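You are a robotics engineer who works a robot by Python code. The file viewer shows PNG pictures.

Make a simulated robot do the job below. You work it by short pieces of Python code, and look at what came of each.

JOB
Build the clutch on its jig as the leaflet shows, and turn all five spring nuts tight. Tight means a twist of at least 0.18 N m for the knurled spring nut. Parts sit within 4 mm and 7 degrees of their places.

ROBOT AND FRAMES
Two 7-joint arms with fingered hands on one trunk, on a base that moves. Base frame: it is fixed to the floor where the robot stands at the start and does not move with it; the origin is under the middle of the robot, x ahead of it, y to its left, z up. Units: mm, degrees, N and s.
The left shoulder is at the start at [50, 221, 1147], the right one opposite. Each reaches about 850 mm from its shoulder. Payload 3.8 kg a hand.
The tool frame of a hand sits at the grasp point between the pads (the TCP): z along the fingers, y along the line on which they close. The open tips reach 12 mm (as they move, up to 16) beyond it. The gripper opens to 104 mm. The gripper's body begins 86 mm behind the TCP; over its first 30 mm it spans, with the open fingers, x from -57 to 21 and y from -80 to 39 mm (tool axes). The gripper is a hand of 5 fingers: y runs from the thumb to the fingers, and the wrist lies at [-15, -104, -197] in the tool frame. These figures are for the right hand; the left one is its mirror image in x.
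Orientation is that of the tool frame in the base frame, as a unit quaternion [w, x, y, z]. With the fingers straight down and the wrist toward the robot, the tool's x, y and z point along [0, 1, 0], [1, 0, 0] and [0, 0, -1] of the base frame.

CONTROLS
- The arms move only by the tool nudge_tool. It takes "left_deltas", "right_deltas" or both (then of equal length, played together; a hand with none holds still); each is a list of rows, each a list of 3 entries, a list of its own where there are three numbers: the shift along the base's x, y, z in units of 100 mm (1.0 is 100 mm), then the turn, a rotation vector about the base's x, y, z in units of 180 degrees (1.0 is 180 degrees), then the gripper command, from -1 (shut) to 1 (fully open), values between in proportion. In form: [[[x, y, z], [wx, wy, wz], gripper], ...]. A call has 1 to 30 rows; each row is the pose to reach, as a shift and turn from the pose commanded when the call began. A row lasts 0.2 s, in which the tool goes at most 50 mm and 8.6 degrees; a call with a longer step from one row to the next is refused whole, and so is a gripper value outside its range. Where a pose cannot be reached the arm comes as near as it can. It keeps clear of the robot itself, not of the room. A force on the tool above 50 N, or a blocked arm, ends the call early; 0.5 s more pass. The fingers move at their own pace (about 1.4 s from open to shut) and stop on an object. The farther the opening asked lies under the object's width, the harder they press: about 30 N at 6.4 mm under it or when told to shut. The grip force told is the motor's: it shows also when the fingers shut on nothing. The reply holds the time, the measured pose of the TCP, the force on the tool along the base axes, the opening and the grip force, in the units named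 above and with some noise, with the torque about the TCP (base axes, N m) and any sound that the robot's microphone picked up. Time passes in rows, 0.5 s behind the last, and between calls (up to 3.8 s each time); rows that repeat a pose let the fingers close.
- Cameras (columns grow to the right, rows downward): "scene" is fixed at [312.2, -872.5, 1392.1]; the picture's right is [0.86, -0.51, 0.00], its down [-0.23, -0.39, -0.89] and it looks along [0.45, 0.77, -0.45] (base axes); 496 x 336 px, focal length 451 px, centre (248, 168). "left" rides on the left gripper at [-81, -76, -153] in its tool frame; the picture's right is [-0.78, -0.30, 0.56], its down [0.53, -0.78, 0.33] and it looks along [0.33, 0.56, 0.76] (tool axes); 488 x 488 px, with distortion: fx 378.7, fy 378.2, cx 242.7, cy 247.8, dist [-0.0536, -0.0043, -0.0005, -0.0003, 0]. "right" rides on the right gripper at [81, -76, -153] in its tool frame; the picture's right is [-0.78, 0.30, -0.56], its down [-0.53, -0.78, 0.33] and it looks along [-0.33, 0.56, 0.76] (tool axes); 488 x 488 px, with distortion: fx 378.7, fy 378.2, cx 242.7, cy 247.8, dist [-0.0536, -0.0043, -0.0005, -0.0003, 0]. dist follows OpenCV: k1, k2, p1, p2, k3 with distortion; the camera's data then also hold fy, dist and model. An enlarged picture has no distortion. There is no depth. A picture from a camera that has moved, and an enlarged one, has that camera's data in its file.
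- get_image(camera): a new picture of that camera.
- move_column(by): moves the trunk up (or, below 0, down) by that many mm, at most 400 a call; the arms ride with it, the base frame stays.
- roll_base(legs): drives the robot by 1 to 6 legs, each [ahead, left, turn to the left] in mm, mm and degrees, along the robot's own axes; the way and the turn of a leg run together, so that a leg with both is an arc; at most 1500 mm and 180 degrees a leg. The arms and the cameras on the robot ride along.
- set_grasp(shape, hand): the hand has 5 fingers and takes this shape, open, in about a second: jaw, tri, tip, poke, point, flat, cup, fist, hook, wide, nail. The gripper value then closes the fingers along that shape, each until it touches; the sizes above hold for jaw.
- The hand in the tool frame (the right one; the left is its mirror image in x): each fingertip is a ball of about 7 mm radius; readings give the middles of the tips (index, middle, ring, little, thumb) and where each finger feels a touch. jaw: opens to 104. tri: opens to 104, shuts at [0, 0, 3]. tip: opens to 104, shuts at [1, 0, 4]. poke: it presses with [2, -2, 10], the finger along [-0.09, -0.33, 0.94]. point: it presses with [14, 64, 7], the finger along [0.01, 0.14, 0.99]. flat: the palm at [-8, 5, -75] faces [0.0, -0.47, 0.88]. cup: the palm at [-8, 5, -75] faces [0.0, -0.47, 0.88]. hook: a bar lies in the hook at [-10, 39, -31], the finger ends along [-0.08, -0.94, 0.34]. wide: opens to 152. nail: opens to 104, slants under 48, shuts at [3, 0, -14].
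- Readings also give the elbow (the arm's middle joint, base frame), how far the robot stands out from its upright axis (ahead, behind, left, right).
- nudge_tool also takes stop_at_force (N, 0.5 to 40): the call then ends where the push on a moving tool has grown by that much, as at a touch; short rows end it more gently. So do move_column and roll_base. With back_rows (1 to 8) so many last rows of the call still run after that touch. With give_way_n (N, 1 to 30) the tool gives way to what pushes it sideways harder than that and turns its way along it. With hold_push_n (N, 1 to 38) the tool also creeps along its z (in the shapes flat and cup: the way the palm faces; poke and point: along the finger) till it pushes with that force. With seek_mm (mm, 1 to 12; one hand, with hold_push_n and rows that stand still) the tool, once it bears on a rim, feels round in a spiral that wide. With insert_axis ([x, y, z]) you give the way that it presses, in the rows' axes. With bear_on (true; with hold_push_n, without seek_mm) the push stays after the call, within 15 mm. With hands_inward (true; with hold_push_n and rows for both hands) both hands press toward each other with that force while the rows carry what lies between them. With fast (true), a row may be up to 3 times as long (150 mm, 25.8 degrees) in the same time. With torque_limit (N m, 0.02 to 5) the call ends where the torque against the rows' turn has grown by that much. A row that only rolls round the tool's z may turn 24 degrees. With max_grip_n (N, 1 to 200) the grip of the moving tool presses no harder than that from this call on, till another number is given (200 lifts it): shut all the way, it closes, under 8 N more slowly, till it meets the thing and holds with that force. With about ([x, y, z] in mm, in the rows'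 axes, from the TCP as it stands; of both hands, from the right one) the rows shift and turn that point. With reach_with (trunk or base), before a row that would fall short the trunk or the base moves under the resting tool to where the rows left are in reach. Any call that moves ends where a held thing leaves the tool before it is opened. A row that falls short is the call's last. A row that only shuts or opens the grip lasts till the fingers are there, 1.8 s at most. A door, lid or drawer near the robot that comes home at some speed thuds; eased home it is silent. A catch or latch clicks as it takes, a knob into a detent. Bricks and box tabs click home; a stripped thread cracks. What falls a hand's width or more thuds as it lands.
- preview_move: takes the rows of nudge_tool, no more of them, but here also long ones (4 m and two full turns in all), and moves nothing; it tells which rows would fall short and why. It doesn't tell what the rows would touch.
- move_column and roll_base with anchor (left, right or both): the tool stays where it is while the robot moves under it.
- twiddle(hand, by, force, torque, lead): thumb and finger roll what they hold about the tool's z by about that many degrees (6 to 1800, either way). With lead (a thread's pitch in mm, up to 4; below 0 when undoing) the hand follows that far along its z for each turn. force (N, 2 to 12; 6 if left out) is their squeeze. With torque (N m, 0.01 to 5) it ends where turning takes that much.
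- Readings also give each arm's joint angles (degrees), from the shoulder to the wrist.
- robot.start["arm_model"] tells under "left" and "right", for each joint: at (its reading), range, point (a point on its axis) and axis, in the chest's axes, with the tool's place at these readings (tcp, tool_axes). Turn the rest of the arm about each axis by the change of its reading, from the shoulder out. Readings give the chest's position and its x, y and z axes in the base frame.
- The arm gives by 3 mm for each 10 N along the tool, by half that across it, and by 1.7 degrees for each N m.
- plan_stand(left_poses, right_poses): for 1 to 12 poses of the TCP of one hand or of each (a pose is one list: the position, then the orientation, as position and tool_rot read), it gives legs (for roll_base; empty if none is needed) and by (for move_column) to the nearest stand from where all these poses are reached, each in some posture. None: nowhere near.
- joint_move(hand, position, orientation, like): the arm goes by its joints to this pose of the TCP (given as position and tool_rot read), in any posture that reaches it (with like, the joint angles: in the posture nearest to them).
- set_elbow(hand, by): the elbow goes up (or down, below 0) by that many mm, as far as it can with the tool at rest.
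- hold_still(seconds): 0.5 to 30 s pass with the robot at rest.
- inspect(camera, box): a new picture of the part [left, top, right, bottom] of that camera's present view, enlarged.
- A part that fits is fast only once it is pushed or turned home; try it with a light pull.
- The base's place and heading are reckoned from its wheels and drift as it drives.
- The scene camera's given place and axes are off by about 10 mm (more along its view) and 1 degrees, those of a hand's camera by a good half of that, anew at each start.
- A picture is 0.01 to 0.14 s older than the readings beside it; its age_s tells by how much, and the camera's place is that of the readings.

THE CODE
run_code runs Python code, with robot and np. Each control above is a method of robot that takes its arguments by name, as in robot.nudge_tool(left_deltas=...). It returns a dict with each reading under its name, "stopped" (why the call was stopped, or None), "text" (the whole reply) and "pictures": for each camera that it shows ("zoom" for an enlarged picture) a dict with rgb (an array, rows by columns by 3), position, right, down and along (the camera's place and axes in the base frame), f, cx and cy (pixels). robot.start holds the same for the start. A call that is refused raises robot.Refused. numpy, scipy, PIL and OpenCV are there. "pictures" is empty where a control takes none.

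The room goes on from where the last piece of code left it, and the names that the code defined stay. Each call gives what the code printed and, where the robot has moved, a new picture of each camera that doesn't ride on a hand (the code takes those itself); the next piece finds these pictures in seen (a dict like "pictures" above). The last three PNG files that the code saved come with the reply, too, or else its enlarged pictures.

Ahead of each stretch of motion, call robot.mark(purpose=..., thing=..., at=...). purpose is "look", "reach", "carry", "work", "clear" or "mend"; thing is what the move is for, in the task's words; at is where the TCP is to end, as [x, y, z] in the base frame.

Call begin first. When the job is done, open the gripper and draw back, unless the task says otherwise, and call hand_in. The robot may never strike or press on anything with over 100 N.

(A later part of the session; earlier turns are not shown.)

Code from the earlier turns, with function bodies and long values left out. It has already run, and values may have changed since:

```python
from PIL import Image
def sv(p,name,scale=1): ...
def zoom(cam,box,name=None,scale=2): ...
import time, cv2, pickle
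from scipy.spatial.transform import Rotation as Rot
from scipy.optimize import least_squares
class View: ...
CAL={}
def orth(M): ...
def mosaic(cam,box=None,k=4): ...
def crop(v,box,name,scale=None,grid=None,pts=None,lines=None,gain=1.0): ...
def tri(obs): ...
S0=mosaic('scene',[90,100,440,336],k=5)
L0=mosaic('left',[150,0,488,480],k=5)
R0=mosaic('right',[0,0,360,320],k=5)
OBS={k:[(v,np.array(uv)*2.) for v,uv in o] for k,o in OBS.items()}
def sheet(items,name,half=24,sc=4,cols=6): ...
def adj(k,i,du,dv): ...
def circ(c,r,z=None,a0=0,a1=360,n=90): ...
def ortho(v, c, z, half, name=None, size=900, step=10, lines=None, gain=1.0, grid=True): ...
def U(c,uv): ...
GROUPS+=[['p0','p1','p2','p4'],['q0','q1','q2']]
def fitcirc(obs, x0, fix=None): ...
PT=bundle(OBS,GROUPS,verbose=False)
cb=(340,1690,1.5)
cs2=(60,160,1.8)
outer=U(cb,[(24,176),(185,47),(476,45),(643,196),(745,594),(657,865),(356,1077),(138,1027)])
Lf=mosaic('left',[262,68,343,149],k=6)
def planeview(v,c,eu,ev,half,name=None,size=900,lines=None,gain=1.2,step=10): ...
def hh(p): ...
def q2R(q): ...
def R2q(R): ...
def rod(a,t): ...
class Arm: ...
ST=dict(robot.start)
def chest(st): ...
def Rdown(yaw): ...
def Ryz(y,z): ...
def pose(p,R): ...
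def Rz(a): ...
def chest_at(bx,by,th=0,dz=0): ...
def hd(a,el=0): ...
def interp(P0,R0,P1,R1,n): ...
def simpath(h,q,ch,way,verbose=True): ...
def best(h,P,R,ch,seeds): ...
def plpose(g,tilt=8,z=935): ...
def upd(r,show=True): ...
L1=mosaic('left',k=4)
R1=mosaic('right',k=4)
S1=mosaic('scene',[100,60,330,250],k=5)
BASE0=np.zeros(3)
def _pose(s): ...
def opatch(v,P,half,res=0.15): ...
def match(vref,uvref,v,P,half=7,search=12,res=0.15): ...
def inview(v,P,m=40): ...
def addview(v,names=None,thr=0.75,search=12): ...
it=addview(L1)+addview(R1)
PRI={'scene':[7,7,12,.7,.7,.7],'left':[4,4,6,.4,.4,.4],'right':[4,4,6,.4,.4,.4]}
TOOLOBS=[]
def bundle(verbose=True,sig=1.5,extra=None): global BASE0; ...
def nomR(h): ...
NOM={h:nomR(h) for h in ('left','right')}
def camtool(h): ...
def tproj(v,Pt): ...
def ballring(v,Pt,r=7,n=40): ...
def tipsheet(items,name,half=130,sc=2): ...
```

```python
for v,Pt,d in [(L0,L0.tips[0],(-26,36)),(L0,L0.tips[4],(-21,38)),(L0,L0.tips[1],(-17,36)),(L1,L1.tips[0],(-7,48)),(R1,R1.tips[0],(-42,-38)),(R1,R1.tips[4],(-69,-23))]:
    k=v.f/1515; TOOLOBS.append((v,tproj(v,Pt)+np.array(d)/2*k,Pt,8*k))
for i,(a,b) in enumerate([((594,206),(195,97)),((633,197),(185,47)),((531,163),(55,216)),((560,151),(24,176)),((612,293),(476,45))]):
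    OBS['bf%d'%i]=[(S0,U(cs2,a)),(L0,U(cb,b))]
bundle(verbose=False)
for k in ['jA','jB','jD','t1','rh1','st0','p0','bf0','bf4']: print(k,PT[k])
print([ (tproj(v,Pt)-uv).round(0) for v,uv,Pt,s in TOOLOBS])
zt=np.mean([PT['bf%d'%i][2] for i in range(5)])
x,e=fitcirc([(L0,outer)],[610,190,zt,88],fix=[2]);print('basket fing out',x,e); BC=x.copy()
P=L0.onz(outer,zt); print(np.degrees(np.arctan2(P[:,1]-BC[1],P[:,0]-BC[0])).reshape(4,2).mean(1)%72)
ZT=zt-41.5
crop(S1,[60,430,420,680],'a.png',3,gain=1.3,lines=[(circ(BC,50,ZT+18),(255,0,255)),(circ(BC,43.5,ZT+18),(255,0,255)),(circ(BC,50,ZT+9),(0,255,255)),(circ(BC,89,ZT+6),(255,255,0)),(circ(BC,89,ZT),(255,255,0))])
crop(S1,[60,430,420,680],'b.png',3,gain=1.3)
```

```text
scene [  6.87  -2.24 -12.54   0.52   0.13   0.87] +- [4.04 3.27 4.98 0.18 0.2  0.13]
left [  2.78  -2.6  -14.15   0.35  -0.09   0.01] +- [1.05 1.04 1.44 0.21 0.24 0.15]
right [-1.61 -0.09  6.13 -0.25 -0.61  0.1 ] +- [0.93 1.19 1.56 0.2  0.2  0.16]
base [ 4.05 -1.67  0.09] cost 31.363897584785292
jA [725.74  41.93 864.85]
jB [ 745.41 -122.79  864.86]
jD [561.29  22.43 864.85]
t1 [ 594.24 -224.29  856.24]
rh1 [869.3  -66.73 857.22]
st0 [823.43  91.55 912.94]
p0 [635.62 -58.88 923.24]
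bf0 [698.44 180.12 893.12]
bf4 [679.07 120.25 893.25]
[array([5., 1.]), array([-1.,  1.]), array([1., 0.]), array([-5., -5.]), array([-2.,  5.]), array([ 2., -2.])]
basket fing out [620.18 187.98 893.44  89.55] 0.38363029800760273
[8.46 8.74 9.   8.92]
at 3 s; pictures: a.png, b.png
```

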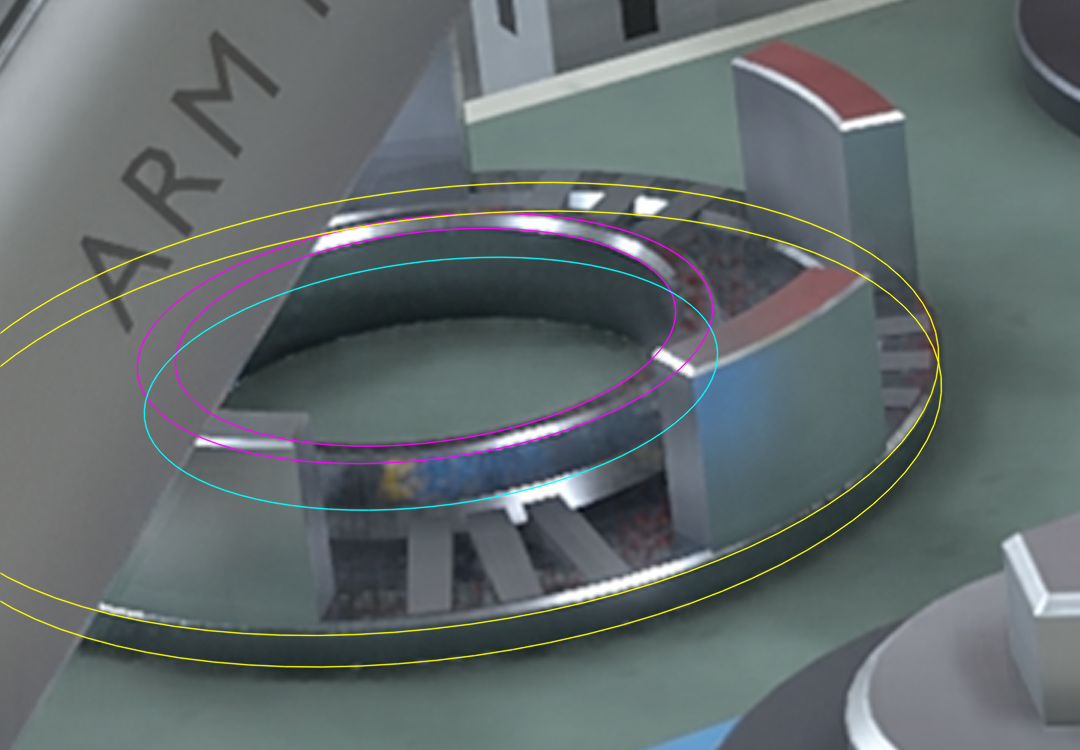

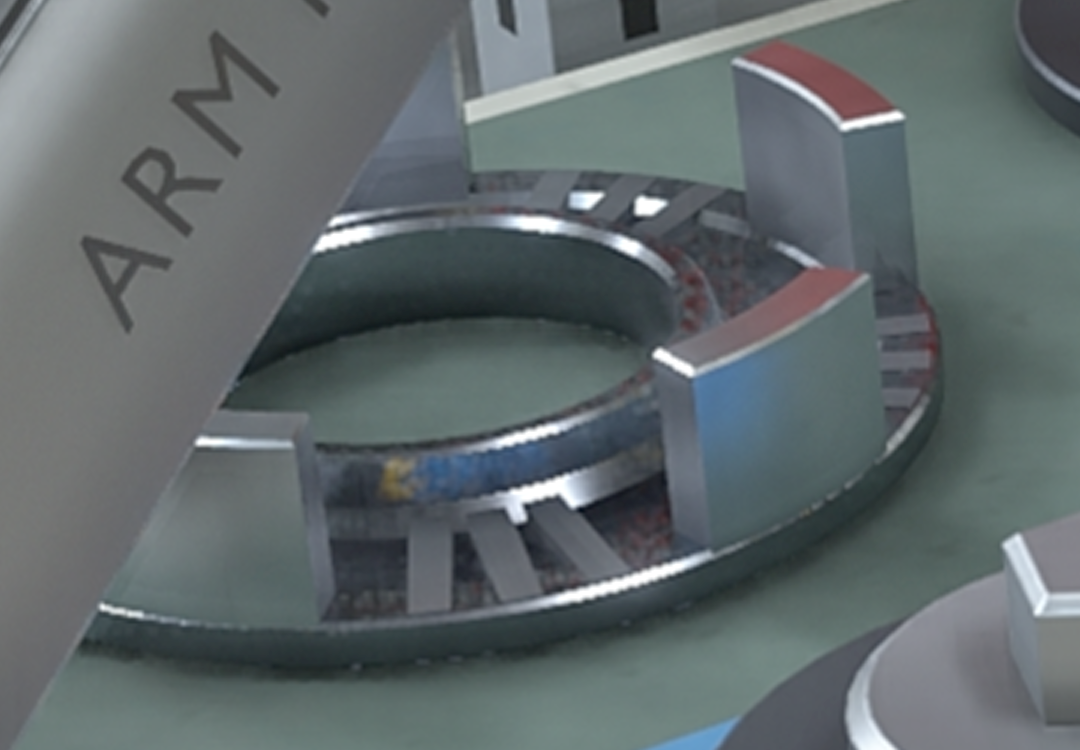

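```python
CMD={h:[np.array(ST[h+'_position'],float),q2R(ST[h+'_tool_rot']),1.0] for h in ('left','right')}
CMD['left'][0]=np.array([725.6,-37.0,1193.8]); CMD['left'][1]=Rdown(-0.17); CMD['right'][0]=np.array([592.0,-414.8,1078.2]); CMD['right'][1]=Rdown(-0.17)
def meas(h): return np.array(ST[h+'_position'],float),q2R(ST[h+'_tool_rot'])
def slerp(R0,R1,t): return Rot.from_rotvec(Rot.from_matrix(R1@R0.T).as_rotvec()*t).as_matrix()@R0
def ang(R0,R1): return np.degrees(np.linalg.norm(Rot.from_matrix(R1@R0.T).as_rotvec()))
def lerp(a,b,t): return (a[0]+(b[0]-a[0])*t,slerp(a[1],b[1],t),a[2]+(b[2]-a[2])*t)
def traj(h,way,v=40,w=7.5,blend=40,n=None,ramp=2.0,start=None):
    """way: [(P,R,g)], None keeps the last. Gives poses, one for each row, with rounded corners and eased ends."""
    W=[tuple(start or CMD[h])]
    for P,R,g in way: W.append((W[-1][0] if P is None else np.array(P,float),W[-1][1] if R is None else R,W[-1][2] if g is None else g))
    D=[];N=len(W)-1
    L=[max(np.linalg.norm(W[i+1][0]-W[i][0]),ang(W[i][1],W[i+1][1])*v/w,1e-6) for i in range(N)]
    bl=[0]+[min(blend if np.isscalar(blend) else blend[i-1],0.5*L[i-1],0.5*L[i]) for i in range(1,N)]+[0]
    for i in range(N):
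        a,b=bl[i]/L[i],1-bl[i+1]/L[i]
        for t in np.linspace(a,b,30): D.append(lerp(W[i],W[i+1],t))
        if i<N-1:
            A=lerp(W[i],W[i+1],b); B=lerp(W[i+1],W[i+2],bl[i+1]/L[i+1])
            for t in np.linspace(0,1,20)[1:-1]: D.append(lerp(lerp(A,W[i+1],t),lerp(W[i+1],B,t),t))
    s=np.r_[0,np.cumsum([max(np.linalg.norm(b[0]-a[0])/v,ang(a[1],b[1])/w,1e-9) for a,b in zip(D[:-1],D[1:])])]
    if n is None: n=max(2,int(np.ceil(s[-1]+min(ramp,np.sqrt(s[-1]*ramp)*2-s[-1] if s[-1]<ramp else ramp))))
    tt=np.arange(n)+0.5; vel=np.minimum(1,np.minimum(tt,n-tt)/ramp); u=np.cumsum(vel)/vel.sum()*s[-1]
    out=[]
    for x in u:
        j=min(np.searchsorted(s,x,side='right')-1,len(D)-2); out.append(lerp(D[j],D[j+1],min(1,(x-s[j])/(s[j+1]-s[j]))))
    out[-1]=W[-1]
    return out
def rows(h,T,base=None):
    P0,R0=(base or CMD[h])[:2]
    return [[[float(x) for x in (P-P0)/100],[float(x) for x in Rot.from_matrix(R@R0.T).as_rotvec()/np.pi],float(np.clip(g,-1,1))] for P,R,g in T]
def brief(h):
    P,R=meas(h); print('%s t=%.1f P'%(h,ST['clock']),P,'cmd',CMD[h][0],'dang %.1f'%ang(R,CMD[h][1]),'F',ST[h+'_force'],'M',ST[h+'_moment'],'w',ST[h+'_width'],'gf',ST[h+'_grasp_force'],'q',np.round(ST[h+'_joint angles']).astype(int).tolist())
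KNOWN=None
def run(TT,show=False,resync=False,**kw):
    """TT: {hand: poses}; played in calls of at most 30 rows"""
    n=max(len(T) for T in TT.values()); TT={h:list(T)+[T[-1]]*(n-len(T)) for h,T in TT.items()}
    k=int(np.ceil(n/30)); cuts=np.linspace(0,n,k+1).round().astype(int)
    for a,b in zip(cuts[:-1],cuts[1:]):
        r=robot.nudge_tool(**{h+'_deltas':rows(h,T[a:b]) for h,T in TT.items()},**kw); upd(r,show)
        for h,T in TT.items():
            if r['stopped'] or resync: CMD[h]=[*meas(h),T[b-1][2]]
            else: CMD[h]=list(T[b-1])
        if not show:
            for l in r['text'].split('\n'):
                key=l.split(':')[0]
                if key not in robot.start and not l.startswith('at '): print('  >',l)
        if r['stopped']: print('STOPPED:',r['stopped']); break
    for h in TT: brief(h)
    return r
def go(h,way,v=40,w=7.5,blend=40,n=None,ramp=2.0,hold=0,**kw):
    T=traj(h,way,v,w,blend,n,ramp); return run({h:T+[T[-1]]*hold},**kw)
def prev(h,way,n=28,**k):
    T=traj(h,way,n=n,**k); r=robot.preview_move(**{h+'_deltas':rows(h,T)}); print(r['text']); return r
def gw(mm,full=104.): return 2*mm/full-1
JC=(PT['jB']+PT['jD'])/2; print(JC)
pp=np.array([PT[k] for k in('p0','p1','p2','p4')]); print(np.degrees(np.arctan2(*(pp-JC)[:,[1,0]].T))%72)
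ch=chest(ST); q=np.array(ST['left_joint angles'])
for y0,y1 in [(21,1),(-51,-71),(-51,1)]:
    print(y0,y1); simpath('left',q,ch,[('pre',(620,188,980),Rdown(y0)),('bask',(620,188,870),Rdown(y0)),('up',(620,188,980),Rdown(y0)),('over',(653,-50,980),Rdown(y1)),('jig',(653,-50,904),Rdown(y1))])
    prev('left',[((620,188,980),Rdown(y0),None),((620,188,870),None,None),((620,188,980),None,None),((653,-50,980),Rdown(y1),None),((653,-50,904),None,None)])
```

```text
[653.35 -50.18 864.85]
[62.13 60.28 59.79 62.21]
21 1
  pre      err 0.0 marg 2 step 9 [ 83.  69. -68. 131.  55. -93.  78.] [ 336.  434. 1123.]
  bask     err 0.0 marg 12 step 4 [ 73.  69. -78. 130.  39. -82.  85.] [ 329.  433. 1095.]
  up       err 0.0 marg 12 step 4 [ 85.  69. -70. 131.  55. -92.  79.] [ 336.  434. 1126.]
  over     err 0.0 marg 13 step 5 [ 96.  28. -83. 111.  54. -91.  82.] [ 479.  283. 1142.]
  jig      err 0.0 marg 26 step 3 [ 91.  28. -91. 111.  46. -85.  86.] [ 477.  284. 1113.]
every row is in reach
left fingertips at the last pose, as now bent (base frame): [[734.0, -54.0, 917.0], [731.0, -37.0, 915.0], [732.0, -20.0, 919.0], [726.0, -3.0, 939.0], [569.0, -52.0, 918.0]]
-51 -71
  pre      err 0.0 marg 2 step 10 [ 52.  73. -33. 117.  93. -70. -14.] [ 296.  445. 1089.]
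  bask     err 0.0 marg 27 step 4 [ 40.  73. -39. 116.  86. -55. -19.] [ 282.  445. 1070.]
  up       err 0.0 marg 27 step 4 [ 52.  73. -33. 117.  93. -70. -14.] [ 296.  445. 1090.]
  over     err 0.0 marg 27 step 5 [ 74.  31. -55. 101.  79. -77. -11.] [ 454.  301. 1053.]
  jig      err 0.0 marg 40 step 3 [ 67.  33. -60. 100.  75. -69. -14.] [ 438.  308. 1026.]
every row is in reach
left fingertips at the last pose, as now bent (base frame): [[673.0, -129.0, 917.0], [688.0, -122.0, 915.0], [705.0, -117.0, 919.0], [719.0, -106.0, 939.0], [624.0, 28.0, 918.0]]
-51 1
  pre      err 0.0 marg 2 step 10 [ 52.  73. -33. 117.  93. -70. -14.] [ 296.  445. 1089.]
  bask     err 0.0 marg 27 step 4 [ 40.  73. -39. 116.  86. -55. -19.] [ 282.  445. 1070.]
  up       err 0.0 marg 27 step 4 [ 52.  73. -33. 117.  93. -70. -14.] [ 296.  445. 1090.]
  over     err 0.0 marg 13 step 12 [  80.   24.  -67.  111.   42. -102.   72.] [ 475.  266. 1071.]
  jig      err 0.0 marg 16 step 3 [ 77.  27. -76. 111.  37. -93.  77.] [ 465.  278. 1052.]
every row is in reach
left fingertips at the last pose, as now bent (base frame): [[734.0, -54.0, 917.0], [731.0, -37.0, 915.0], [732.0, -20.0, 919.0], [726.0, -3.0, 939.0], [569.0, -52.0, 918.0]]
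at 3 s; pictures: scene
```

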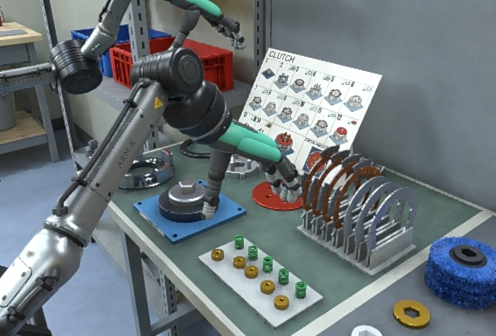

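```python
robot.mark(purpose='reach',thing='clutch basket',at=[620,188,870])
go('left',[((625,180,1010),Rdown(-51),gw(116,152)),((620,188,930),None,None)],blend=80)
print(ST['left_fingertips'])
L2=mosaic('left',k=4); L2.tips=np.array(ST['left_fingertips'])
crop(L2,[0,0,L2.img.shape[1],L2.img.shape[0]],'a.png',0.55,gain=1.3,lines=[(circ(BC,50,ZT+18.7),(255,0,255)),(circ(BC,43.5,ZT+18.7),(255,0,255)),(circ(BC,89.5,ZT+41.5),(255,255,0))])
S2=mosaic('scene',[90,100,220,210],k=5); crop(S2,[0,0,S2.img.shape[1],S2.img.shape[0]],'b.png',1.5)
```

```text
> left joints allow a turn about the tool's z of: [170.0, -170.0]
left t=6.2 P [620.6 189.4 928.8] cmd [620. 188. 930.] dang 0.4 F [0.0, -0.3, -0.3] M [0.02, -0.05, 0.0] w 114.8 gf 0.0 q [37, 70, -26, 118, 87, -66, -16]
[[-6.5, 64.1, 0.7], [10.9, 65.5, 1.2], [26.6, 66.3, -1.9], [42.6, 63.2, -23.3], [0.3, -65.1, -0.9]]
at 6 s; pictures: scene, a.png, b.png
```

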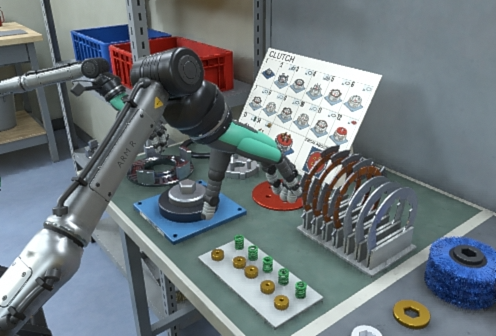

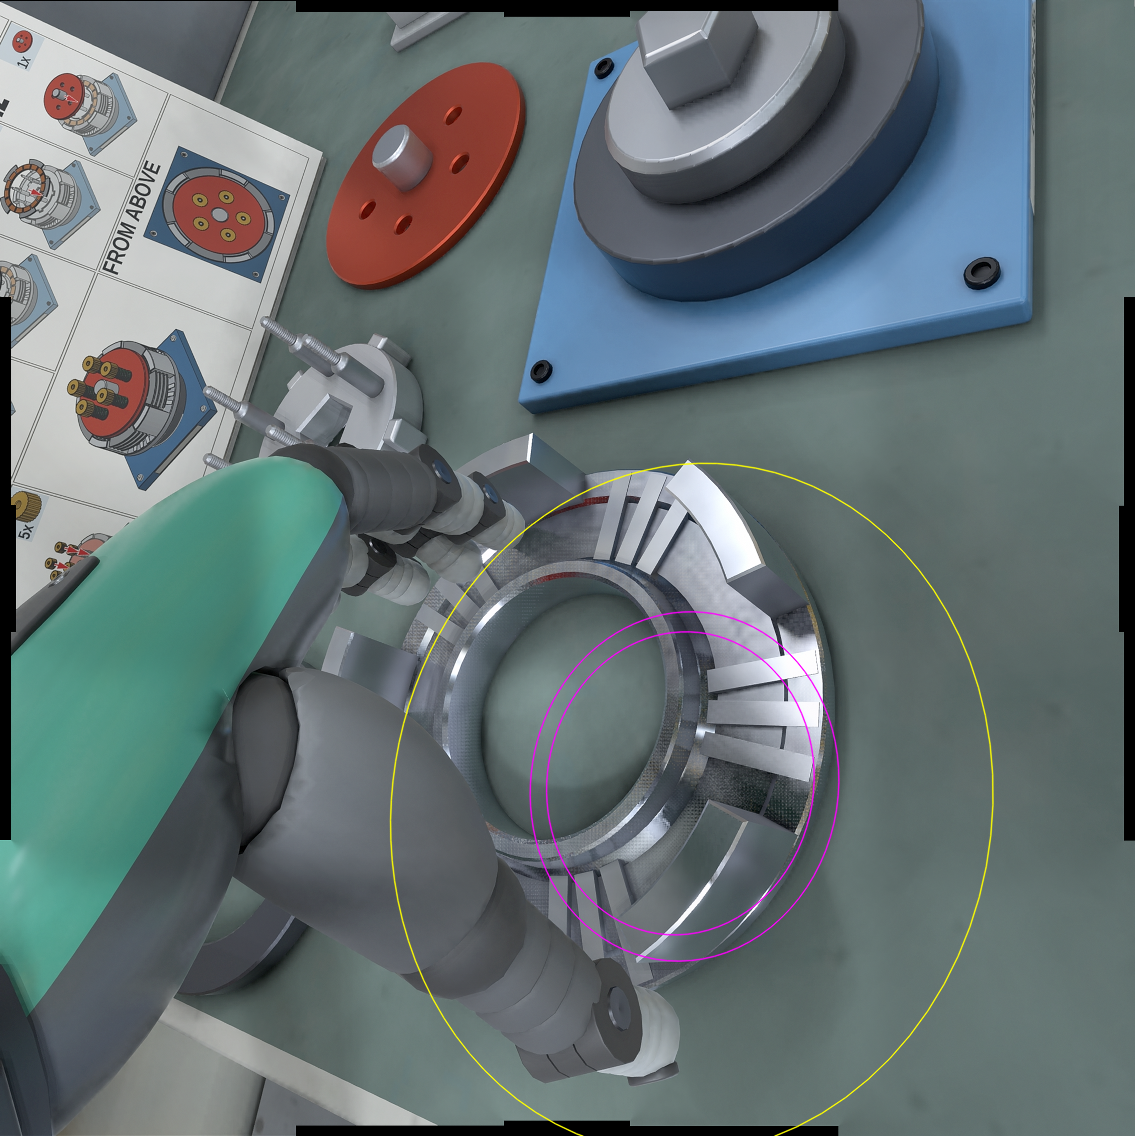

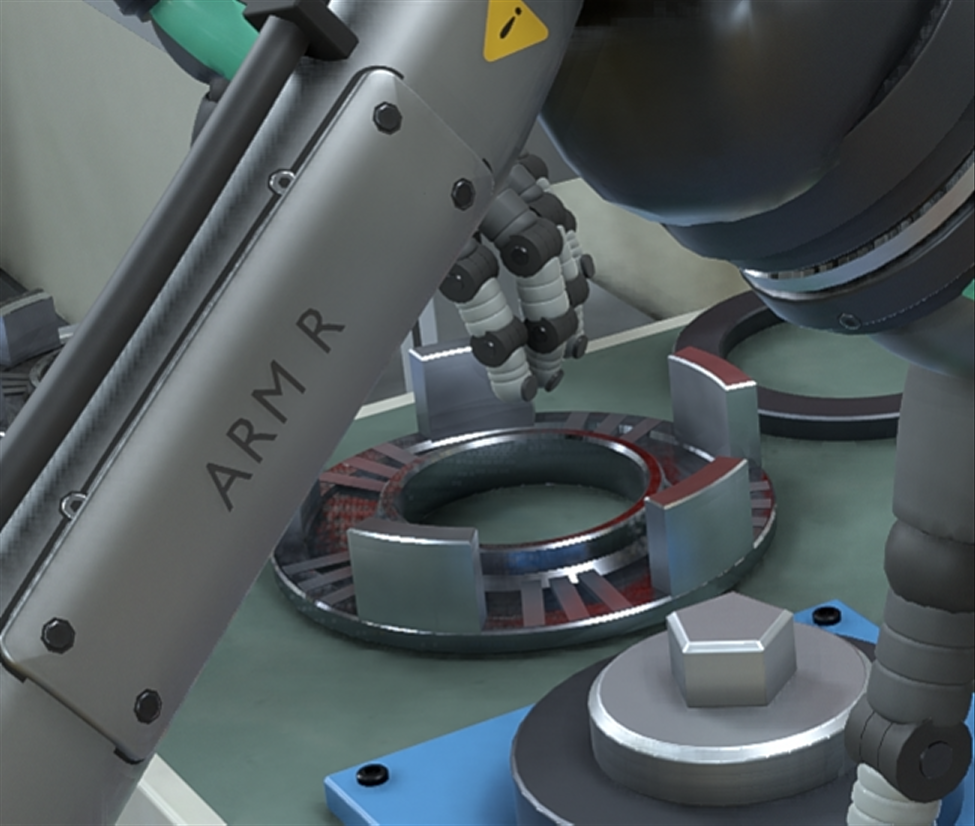

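```python
P,R=meas('left'); print(P+R@NOM['left'][0], L2.pos0); print(R@NOM['left'][1]); print(L2.R0); print(L2.f,L2.cx,L2.cy,L2.img.shape); print(L1.f,L1.cx,L1.cy,L1.img.shape)
p=robot.get_image(camera='left')['pictures']['left']; print({k:v for k,v in p.items() if k!='rgb'})
print(L2.pose(),getattr(L2,'stand0',None),BC,ZT)
for k in ['jA','jB','jD','knob']: print(k,L2.proj(PT[k])*0.55)
```

```text
[ 509.77  196.7  1082.  ] [ 508.8  196.6 1082.6]
[[-0.79 -0.08  0.61]
 [-0.26  0.94 -0.22]
 [-0.56 -0.33 -0.76]]
[[-0.79 -0.08  0.61]
 [-0.26  0.94 -0.22]
 [-0.56 -0.33 -0.76]]
1514.8 1024.6131257275902 1048.301196381675 (2067, 2064, 3)
1514.8 1024.6131257275902 1048.301196381675 (2067, 2064, 3)
{'position': array([ 508.8,  196.6, 1082.6]), 'right': array([-0.79, -0.26, -0.56]), 'down': array([-0.08,  0.94, -0.33]), 'along': array([ 0.61, -0.22, -0.76]), 'f': 378.7, 'cx': 242.7, 'cy': 247.8, 'fy': 378.2, 'dist': array([-0.05, -0.  , -0.  , -0.  ,  0.  ]), 'model': 'radial', 'age_s': 0.085}
(array([ 498.15,  196.52, 1092.67]), array([[-0.79, -0.07,  0.61],
       [-0.26,  0.94, -0.22],
       [-0.56, -0.34, -0.76]])) None [620.18 187.98 893.44  89.55] 851.9411666677948
jA [537.45 372.14]
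jB [599.33  68.87]
jD [974.93 272.91]
knob [388.8  147.69]
at 6 s; pictures: none, as the robot has not moved
```

```python
S2.stand0=True
it=addview(L2,['jA','jB','jD','knob','rh1','rh2','rh3','st2','st3','st1'],thr=0.6,search=6); sheet(it,'a.png',half=40,sc=2,cols=7)
print(crop(L2,[560,740,1560,1860],'b.png',1.0,gain=1.2))
print(L2.onz(np.array([570,705])/0.55,ZT+18.7))
```

```text
jA 0.84 [-1.8   0.15] 
jB 0.77 [-2.25  0.45] 
jD 0.89 [-1.8  1.2] 
knob 0.65 [-2.1   0.45] 
rh1 0.74 [-1.2  -1.35] 
rh2 0.75 [-1.65 -1.05] 
rh3 0.67 [-1.8 -0.9] 
st2 0.68 [ 2.1  -1.35] 
st3 0.49 [ 5.25 -6.  ] skip
st1 0.49 [-4.35 -5.55] skip
(560, 740, 1.0)
[660.8  174.37 870.64]
at 6 s; pictures: a.png, b.png
```

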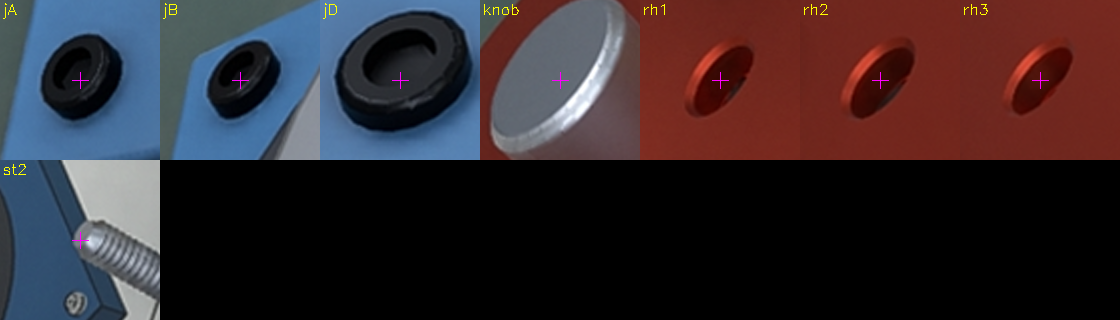

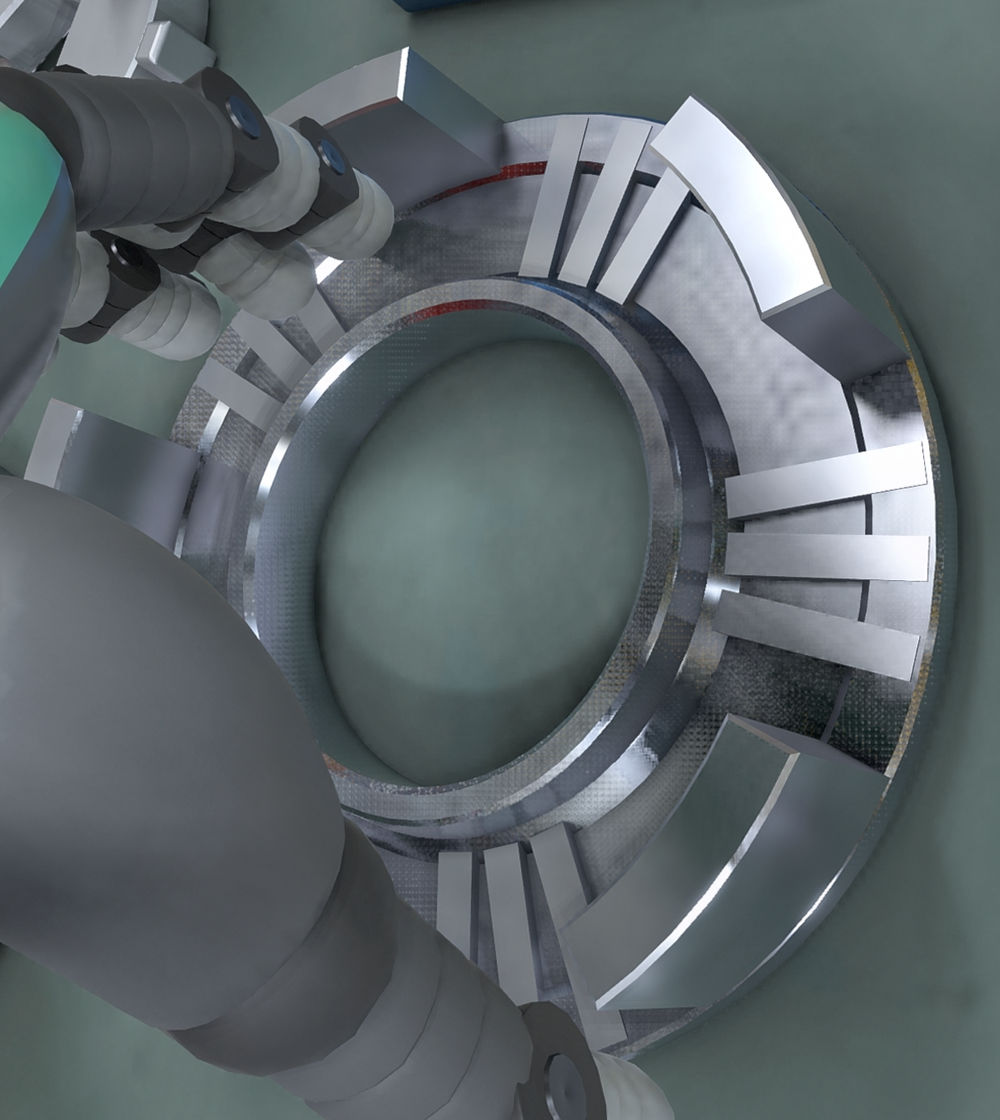

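```python
def adjv(k,v,du,dv,sc=2):
    OBS[k]=[(w,uv+np.array([du,dv])/sc) if w is v else (w,uv) for w,uv in OBS[k]]
for k,d in dict(jA=(-4,-7),jB=(-1,-5),jD=(1,-16),knob=(-8,-12),rh1=(-1,-3),rh2=(-2,-2),rh3=(-3,-4),st2=(5,-2)).items(): adjv(k,L2,*d)
cL=(560,740,1.0); cS=(0,0,1.5)
for i,(a,b) in enumerate([((665,510),(410,47)),((645,500),(402,100)),((479,543),(693,96)),((348,530),(831,288)),((757,384),(52,399)),((725,388),(83,409))]):
    OBS['bg%d'%i]=[(S2,U(cS,a)),(L2,U(cL,b))]; print(tri(OBS['bg%d'%i]))
GROUPS.append(['bg%d'%i for i in range(6)]+['bf%d'%i for i in range(5)])
bundle(verbose=False)
for k in ['jA','jB','jD','t1','rh1','st2','p0','bf0','bg0','bg3','bg4']: print(k,PT[k],np.array([np.linalg.norm(v.proj(PT[k])-uv) for v,uv in OBS[k]]))
zt=PT['bg0'][2]; ZT=zt-41.5
outer2=U(cL,[(410,47),(693,96),(831,288),(800,753),(598,1008),(52,399)]); inner2=U(cL,[(402,100),(651,146),(762,320),(728,715),(560,935),(83,409)])
BC,e=fitcirc([(L2,outer2)],[660,175,zt,89],fix=[2]); print(BC,e,fitcirc([(L2,inner2)],[660,175,zt,78],fix=[2]))
for Q in (outer2,inner2):
    P=L2.onz(Q,zt); a=np.degrees(np.arctan2(P[:,1]-BC[1],P[:,0]-BC[0])); print((a+np.array([1,-1,1,-1,1,1])*14.4)%72)
JC=(PT['jB']+PT['jD'])/2; print(JC,ZT)
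crop(L2,[560,740,1560,1860],'b.png',1.0,gain=1.2,lines=[(circ(BC,50,ZT+18.7),(255,0,255)),(circ(BC,43.5,ZT+18.7),(255,0,255)),(circ(BC,43.5,ZT),(0,255,255)),(circ(BC,89.5,ZT+41.5),(255,255,0)),(circ(BC,87,ZT+8),(0,255,0))])
```

```text
(array([689.03,  86.81, 894.65]), array([0.05, 0.05]))
(array([686.68,  98.12, 894.59]), array([0.33, 0.33]))
(array([625.95,  97.37, 893.85]), array([1.09, 1.09]))
(array([592.78, 129.64, 894.72]), array([0.02, 0.02]))
(array([759.07, 166.09, 894.41]), array([0.1, 0.1]))
(array([746.94, 167.14, 895.42]), array([0.18, 0.18]))
scene [  8.65  -1.33 -11.55   0.59   0.01   0.87] +- [2.64 2.29 2.48 0.12 0.14 0.11]
left [  2.36  -2.41 -13.45   0.31  -0.04  -0.11] +- [0.75 0.81 1.27 0.12 0.14 0.12]
right [-1.48 -0.13  6.07 -0.23 -0.66  0.05] +- [0.88 1.09 1.28 0.19 0.18 0.11]
base [ 3.82 -1.56  0.06] cost 45.43266449133945
jA [725.17  42.   864.96] [0.96 0.58 0.3  0.24]
jB [ 745.04 -122.47  864.93] [0.8  0.61 1.89 0.23 1.27]
jD [560.76  22.37 864.96] [0.61 1.51 1.17]
t1 [ 594.05 -224.03  856.25] [1.23 0.96]
rh1 [868.48 -66.52 857.57] [0.13 0.11 0.76 0.78]
st2 [890.25  67.78 913.26] [0.26 0.45 0.48 0.65]
p0 [635.3  -58.73 923.45] [1.33 0.97]
bf0 [697.02 178.9  894.8 ] [1.83 1.07]
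bg0 [689.    87.71 894.83] [0.71 0.75]
bg3 [593.01 130.07 894.85] [1.38 1.33]
bg4 [758.33 166.84 894.8 ] [0.41 0.35]
[669.66 175.36 894.83  89.11] 0.7476876838823046 (array([669.91, 175.18, 894.83,  78.13]), np.float64(0.6179888518911696))
[8.96 9.15 9.1  8.69 8.61 8.93]
[9.28 9.26 9.06 8.5  8.31 8.82]
[652.9  -50.05 864.94] 853.3267569985422
at 6 s; pictures: b.png
```

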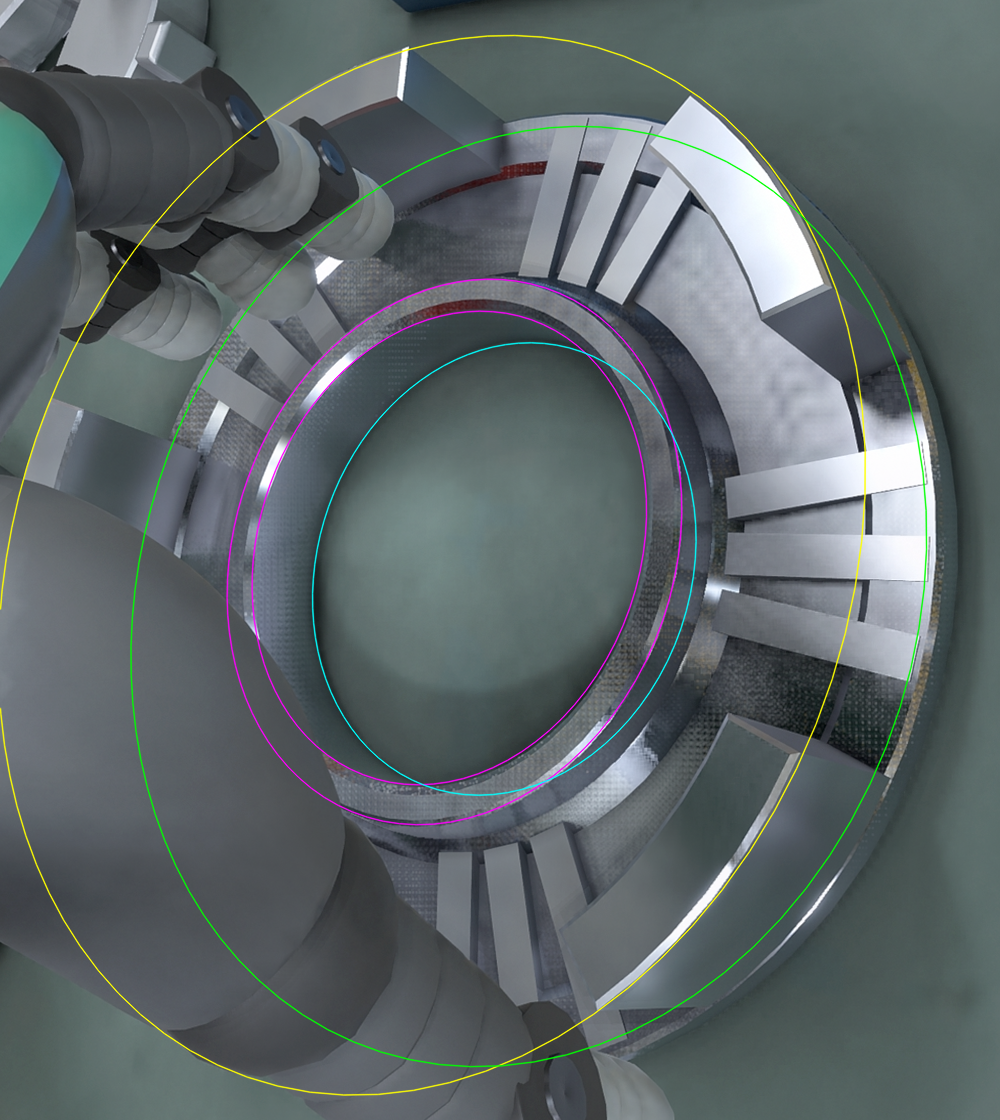

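```python
robot.mark(purpose='reach',thing='clutch basket',at=[669,175,872])
Rb=Rdown(-51); Pg=np.array([BC[0],BC[1],0])-Rb[:,0]*1.0+np.array([-0.3,-0.6,0])
go('left',[(Pg+[0,0,915],Rb,gw(110,152)),(Pg+[0,0,884],None,None)],v=20,blend=15)
print(ST['left_fingertips'])
L3=mosaic('left',[120,150,420,488],k=4)
crop(L3,[0,0,L3.img.shape[1],L3.img.shape[0]],'a.png',0.7,gain=1.3,lines=[(circ(BC,50,ZT+18.7),(255,0,255)),(circ(BC,43.5,ZT+18.7),(255,0,255)),(circ(BC,89.5,ZT+41.5),(255,255,0))])
zoom('scene',[120,125,220,200],'b.png')
```

```text
> left joints allow a turn about the tool's z of: [160.0, -100.0]
left t=8.0 P [668.5 173.5 884. ] cmd [668.58 174.13 884.  ] dang 0.4 F [0.8, 0.2, -0.5] M [0.04, -0.01, 0.01] w 106.8 gf 0.1 q [42, 58, -33, 106, 79, -67, -20]
[[-5.6, 61.1, 2.3], [11.5, 62.4, 3.3], [27.3, 63.0, -0.7], [42.9, 59.5, -21.3], [-0.8, -62.3, 0.1]]
at 8 s; pictures: scene, a.png, b.png
```

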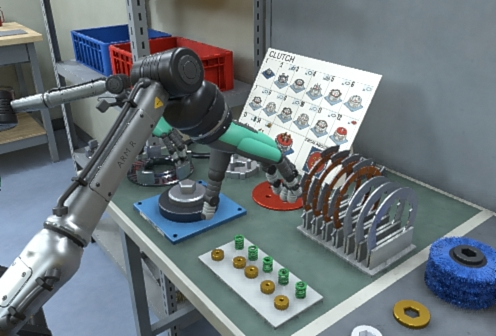

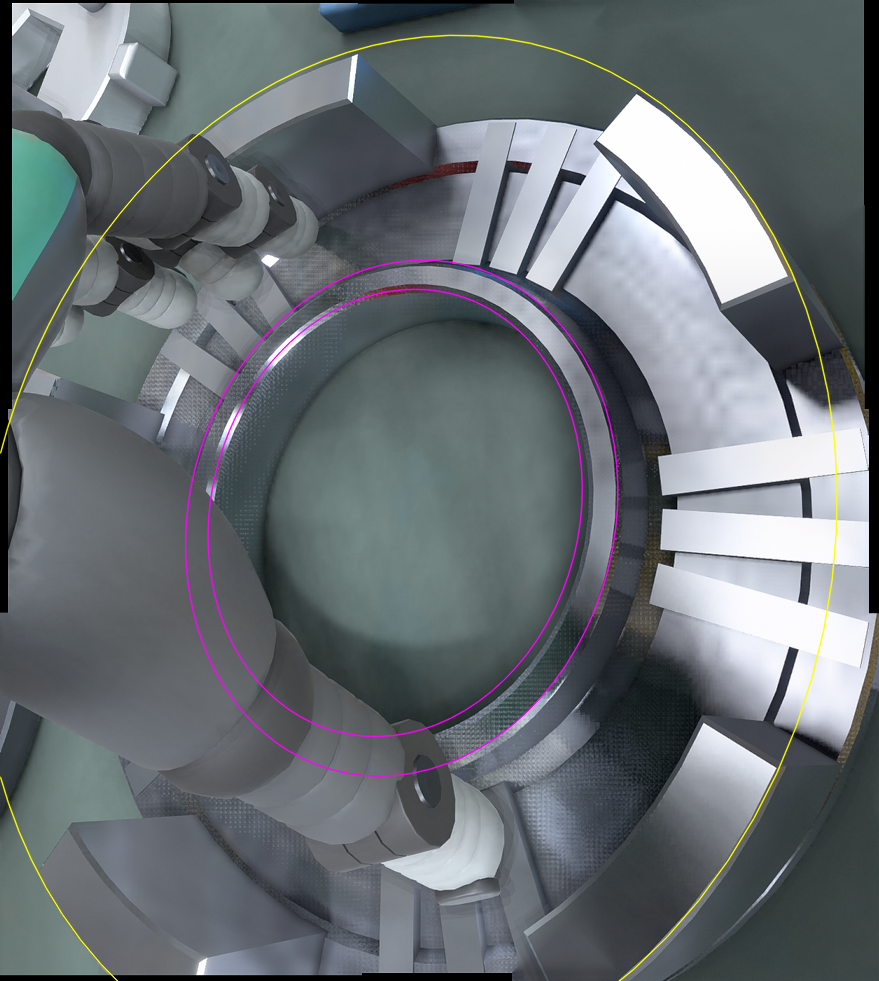

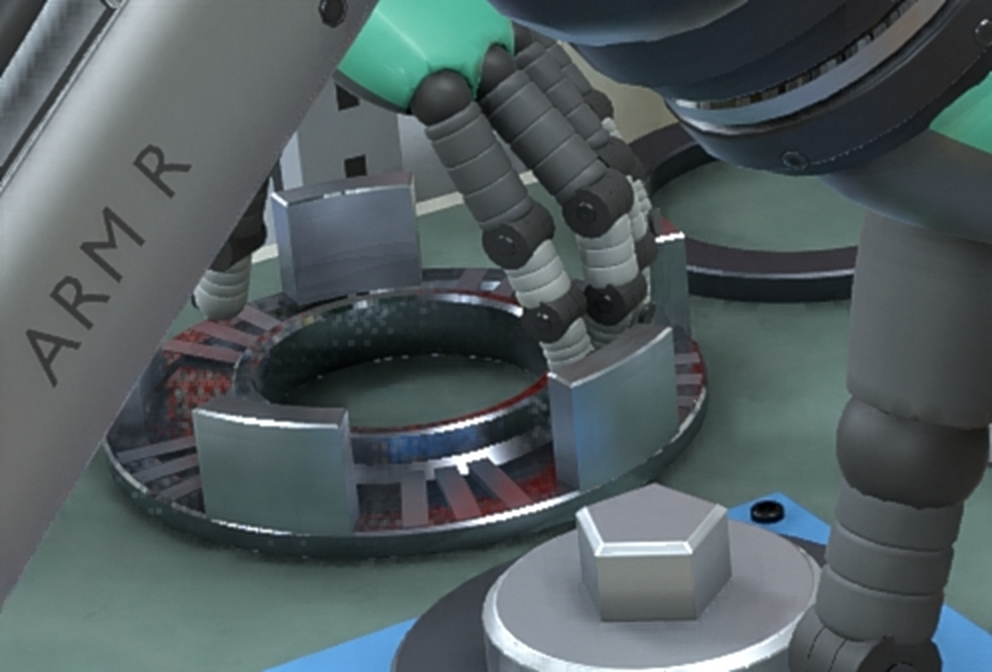

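```python
def Rx(a): return rod(np.array([1.,0,0]),np.radians(a))
def Ry(a): return rod(np.array([0,1.,0]),np.radians(a))
Rb=Rdown(-51)@Rx(-0.8)
r=go('left',[(Pg+[0,0,868],Rb,None)],n=7,ramp=0.5,stop_at_force=3)
print(ST['left_fingertips'])
```

```text
> left_touch: [-, [8.6, 64.6, 9.4], -, -, -]
  > left joints allow a turn about the tool's z of: [160.0, -170.0]
left t=9.7 P [668.  174.9 869.3] cmd [668.58 174.13 868.  ] dang 0.5 F [-1.1, 0.7, 1.5] M [-0.11, -0.08, 0.0] w 107.1 gf 0.2 q [40, 58, -33, 106, 78, -65, -21]
[[-6.0, 60.5, 0.9], [11.3, 62.4, 2.1], [27.3, 63.0, -0.7], [42.9, 59.5, -21.3], [-0.8, -62.3, 0.1]]
at 10 s; pictures: scene
```

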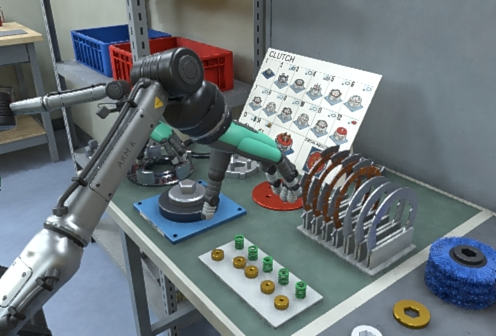

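```python
def grip(h,g,n=1,**kw):
    P,R,_=CMD[h]; return run({h:[(P,R,g)]*n},**kw)
grip('left',-1); print(ST['left_fingertips'])
robot.mark(purpose='carry',thing='clutch basket',at=[653,-50,903])
go('left',[(Pg+[0,0,900],None,None)],v=10,hold=2); print(ST['left_fingertips'])
L3=mosaic('left',[100,130,470,488],k=4)
print(crop(L3,[0,0,L3.img.shape[1],L3.img.shape[0]],'a.png',0.7,gain=1.3))
zoom('scene',[120,125,220,200],'b.png')
```

```text
> left_mean force: [0.32, -0.27, 2.24]
  > left_touch: [-, [9.7, 61.0, 10.4], -, -, -]
  > right_mean force: [-0.29, -0.07, 0.23]
  > left joints allow a turn about the tool's z of: [160.0, -170.0]
left t=10.6 P [668.5 172.7 869.7] cmd [668.58 174.13 868.  ] dang 0.5 F [0.0, -0.7, 3.4] M [-0.11, -0.15, -0.01] w 97.8 gf 0.0 q [40, 58, -33, 106, 78, -65, -21]
[[-5.4, 58.4, 2.7], [11.1, 57.2, 3.1], [27.3, 52.3, -0.7], [42.6, 54.0, -17.3], [-0.1, -61.2, 0.9]]
  > left_mean force: [-0.02, -0.07, -0.1]
  > right_mean force: [-0.15, -0.06, 0.15]
  > left joints allow a turn about the tool's z of: [160.0, -170.0]
left t=13.1 P [667.2 174.9 898.8] cmd [668.58 174.13 900.  ] dang 0.2 F [-0.2, 1.2, -0.2] M [0.06, 0.0, 0.0] w 23.3 gf 0.1 q [43, 59, -31, 107, 80, -68, -20]
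[[-5.2, 34.4, 4.1], [11.3, 19.2, 3.4], [27.0, 32.9, 0.5], [42.9, 34.9, -11.6], [-0.3, -9.3, 2.7]]
(0, 0, 0.7)
at 14 s; pictures: scene, a.png, b.png
```

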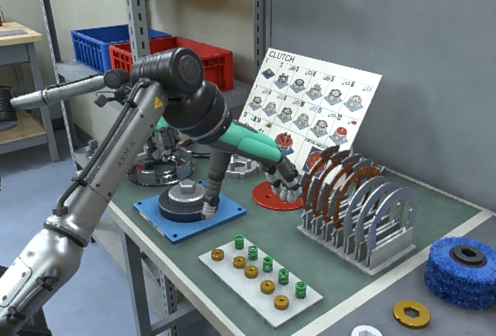

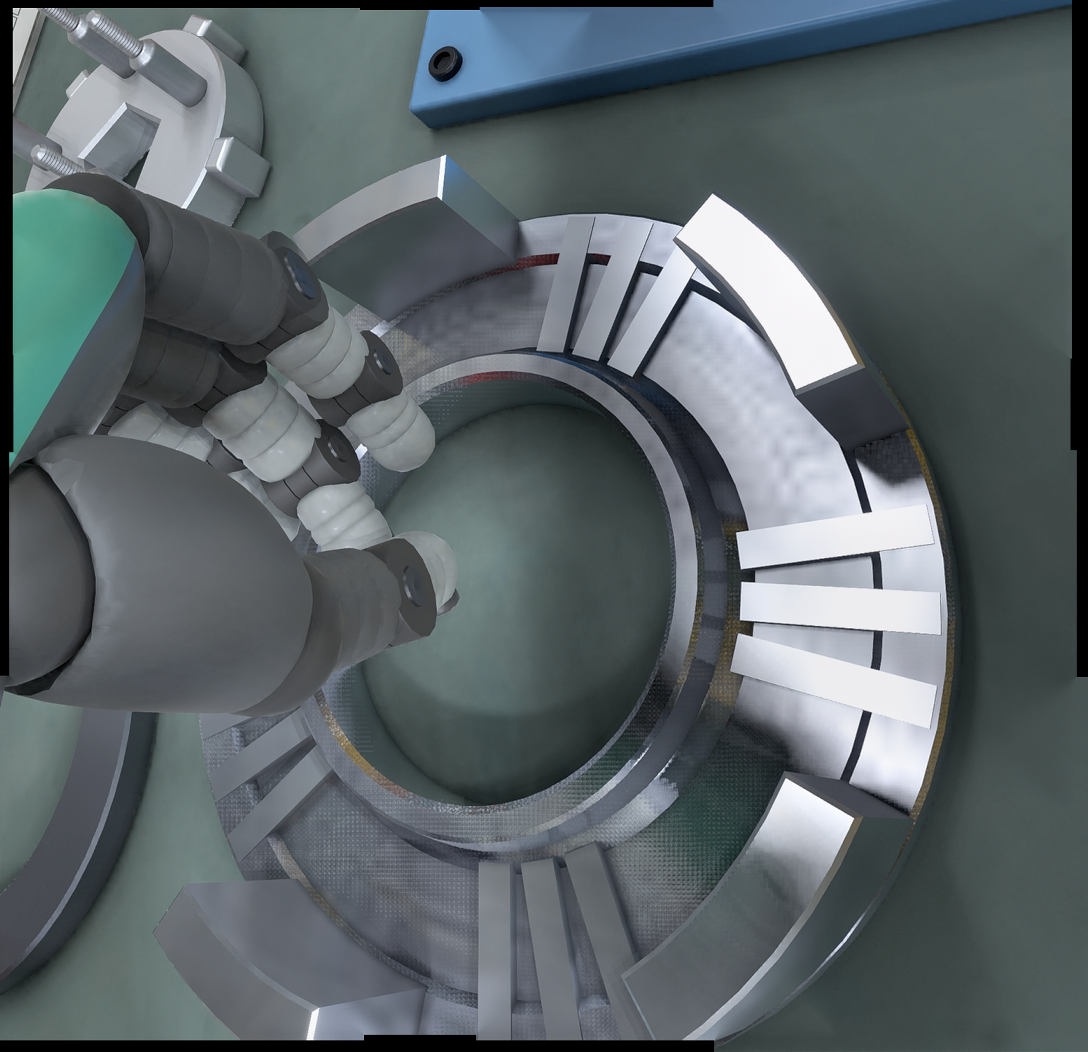

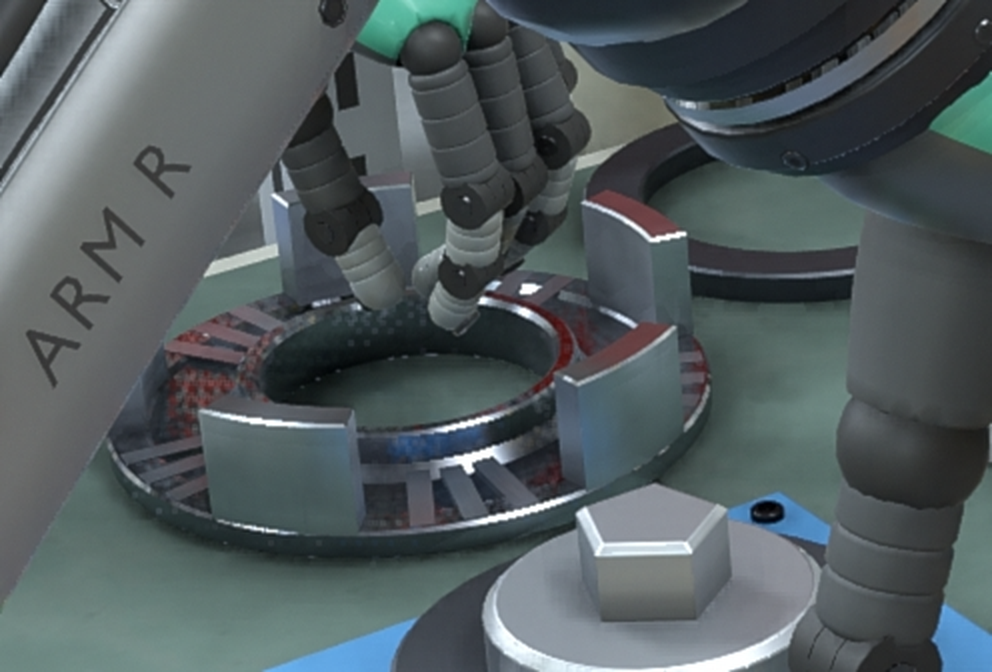

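```python
# polar sections of the collar as seen from the side (scene) and from above (hand)
S3=mosaic('scene',[125,150,207,205],k=6); S3.stand0=True
print(crop(S3,[0,0,S3.img.shape[1],S3.img.shape[0]],'a.png',2.2,gain=1.3))
print(crop(L3,[800,600,1400,1300],'b.png',1.5,gain=1.4))
zt=PT['bg0'][2]
o3=np.array([(445,156),(713,194),(864,366),(857,819),(153,932)])/0.7; i3=np.array([(440,198),(673,240),(797,391),(786,773),(622,977),(185,885),(320,1008)])/0.7
print(fitcirc([(L3,o3)],[668,175,zt,89.1],fix=[2]),fitcirc([(L3,i3)],[668,175,zt,78],fix=[2]))
```

```text
(0, 0, 2.2)
(800, 600, 1.5)
(array([671.16, 175.42, 894.83,  89.1 ]), np.float64(0.4838479547162251)) (array([671.  , 175.08, 894.83,  78.12]), np.float64(0.4202841638726369))
at 14 s; pictures: a.png, b.png
```

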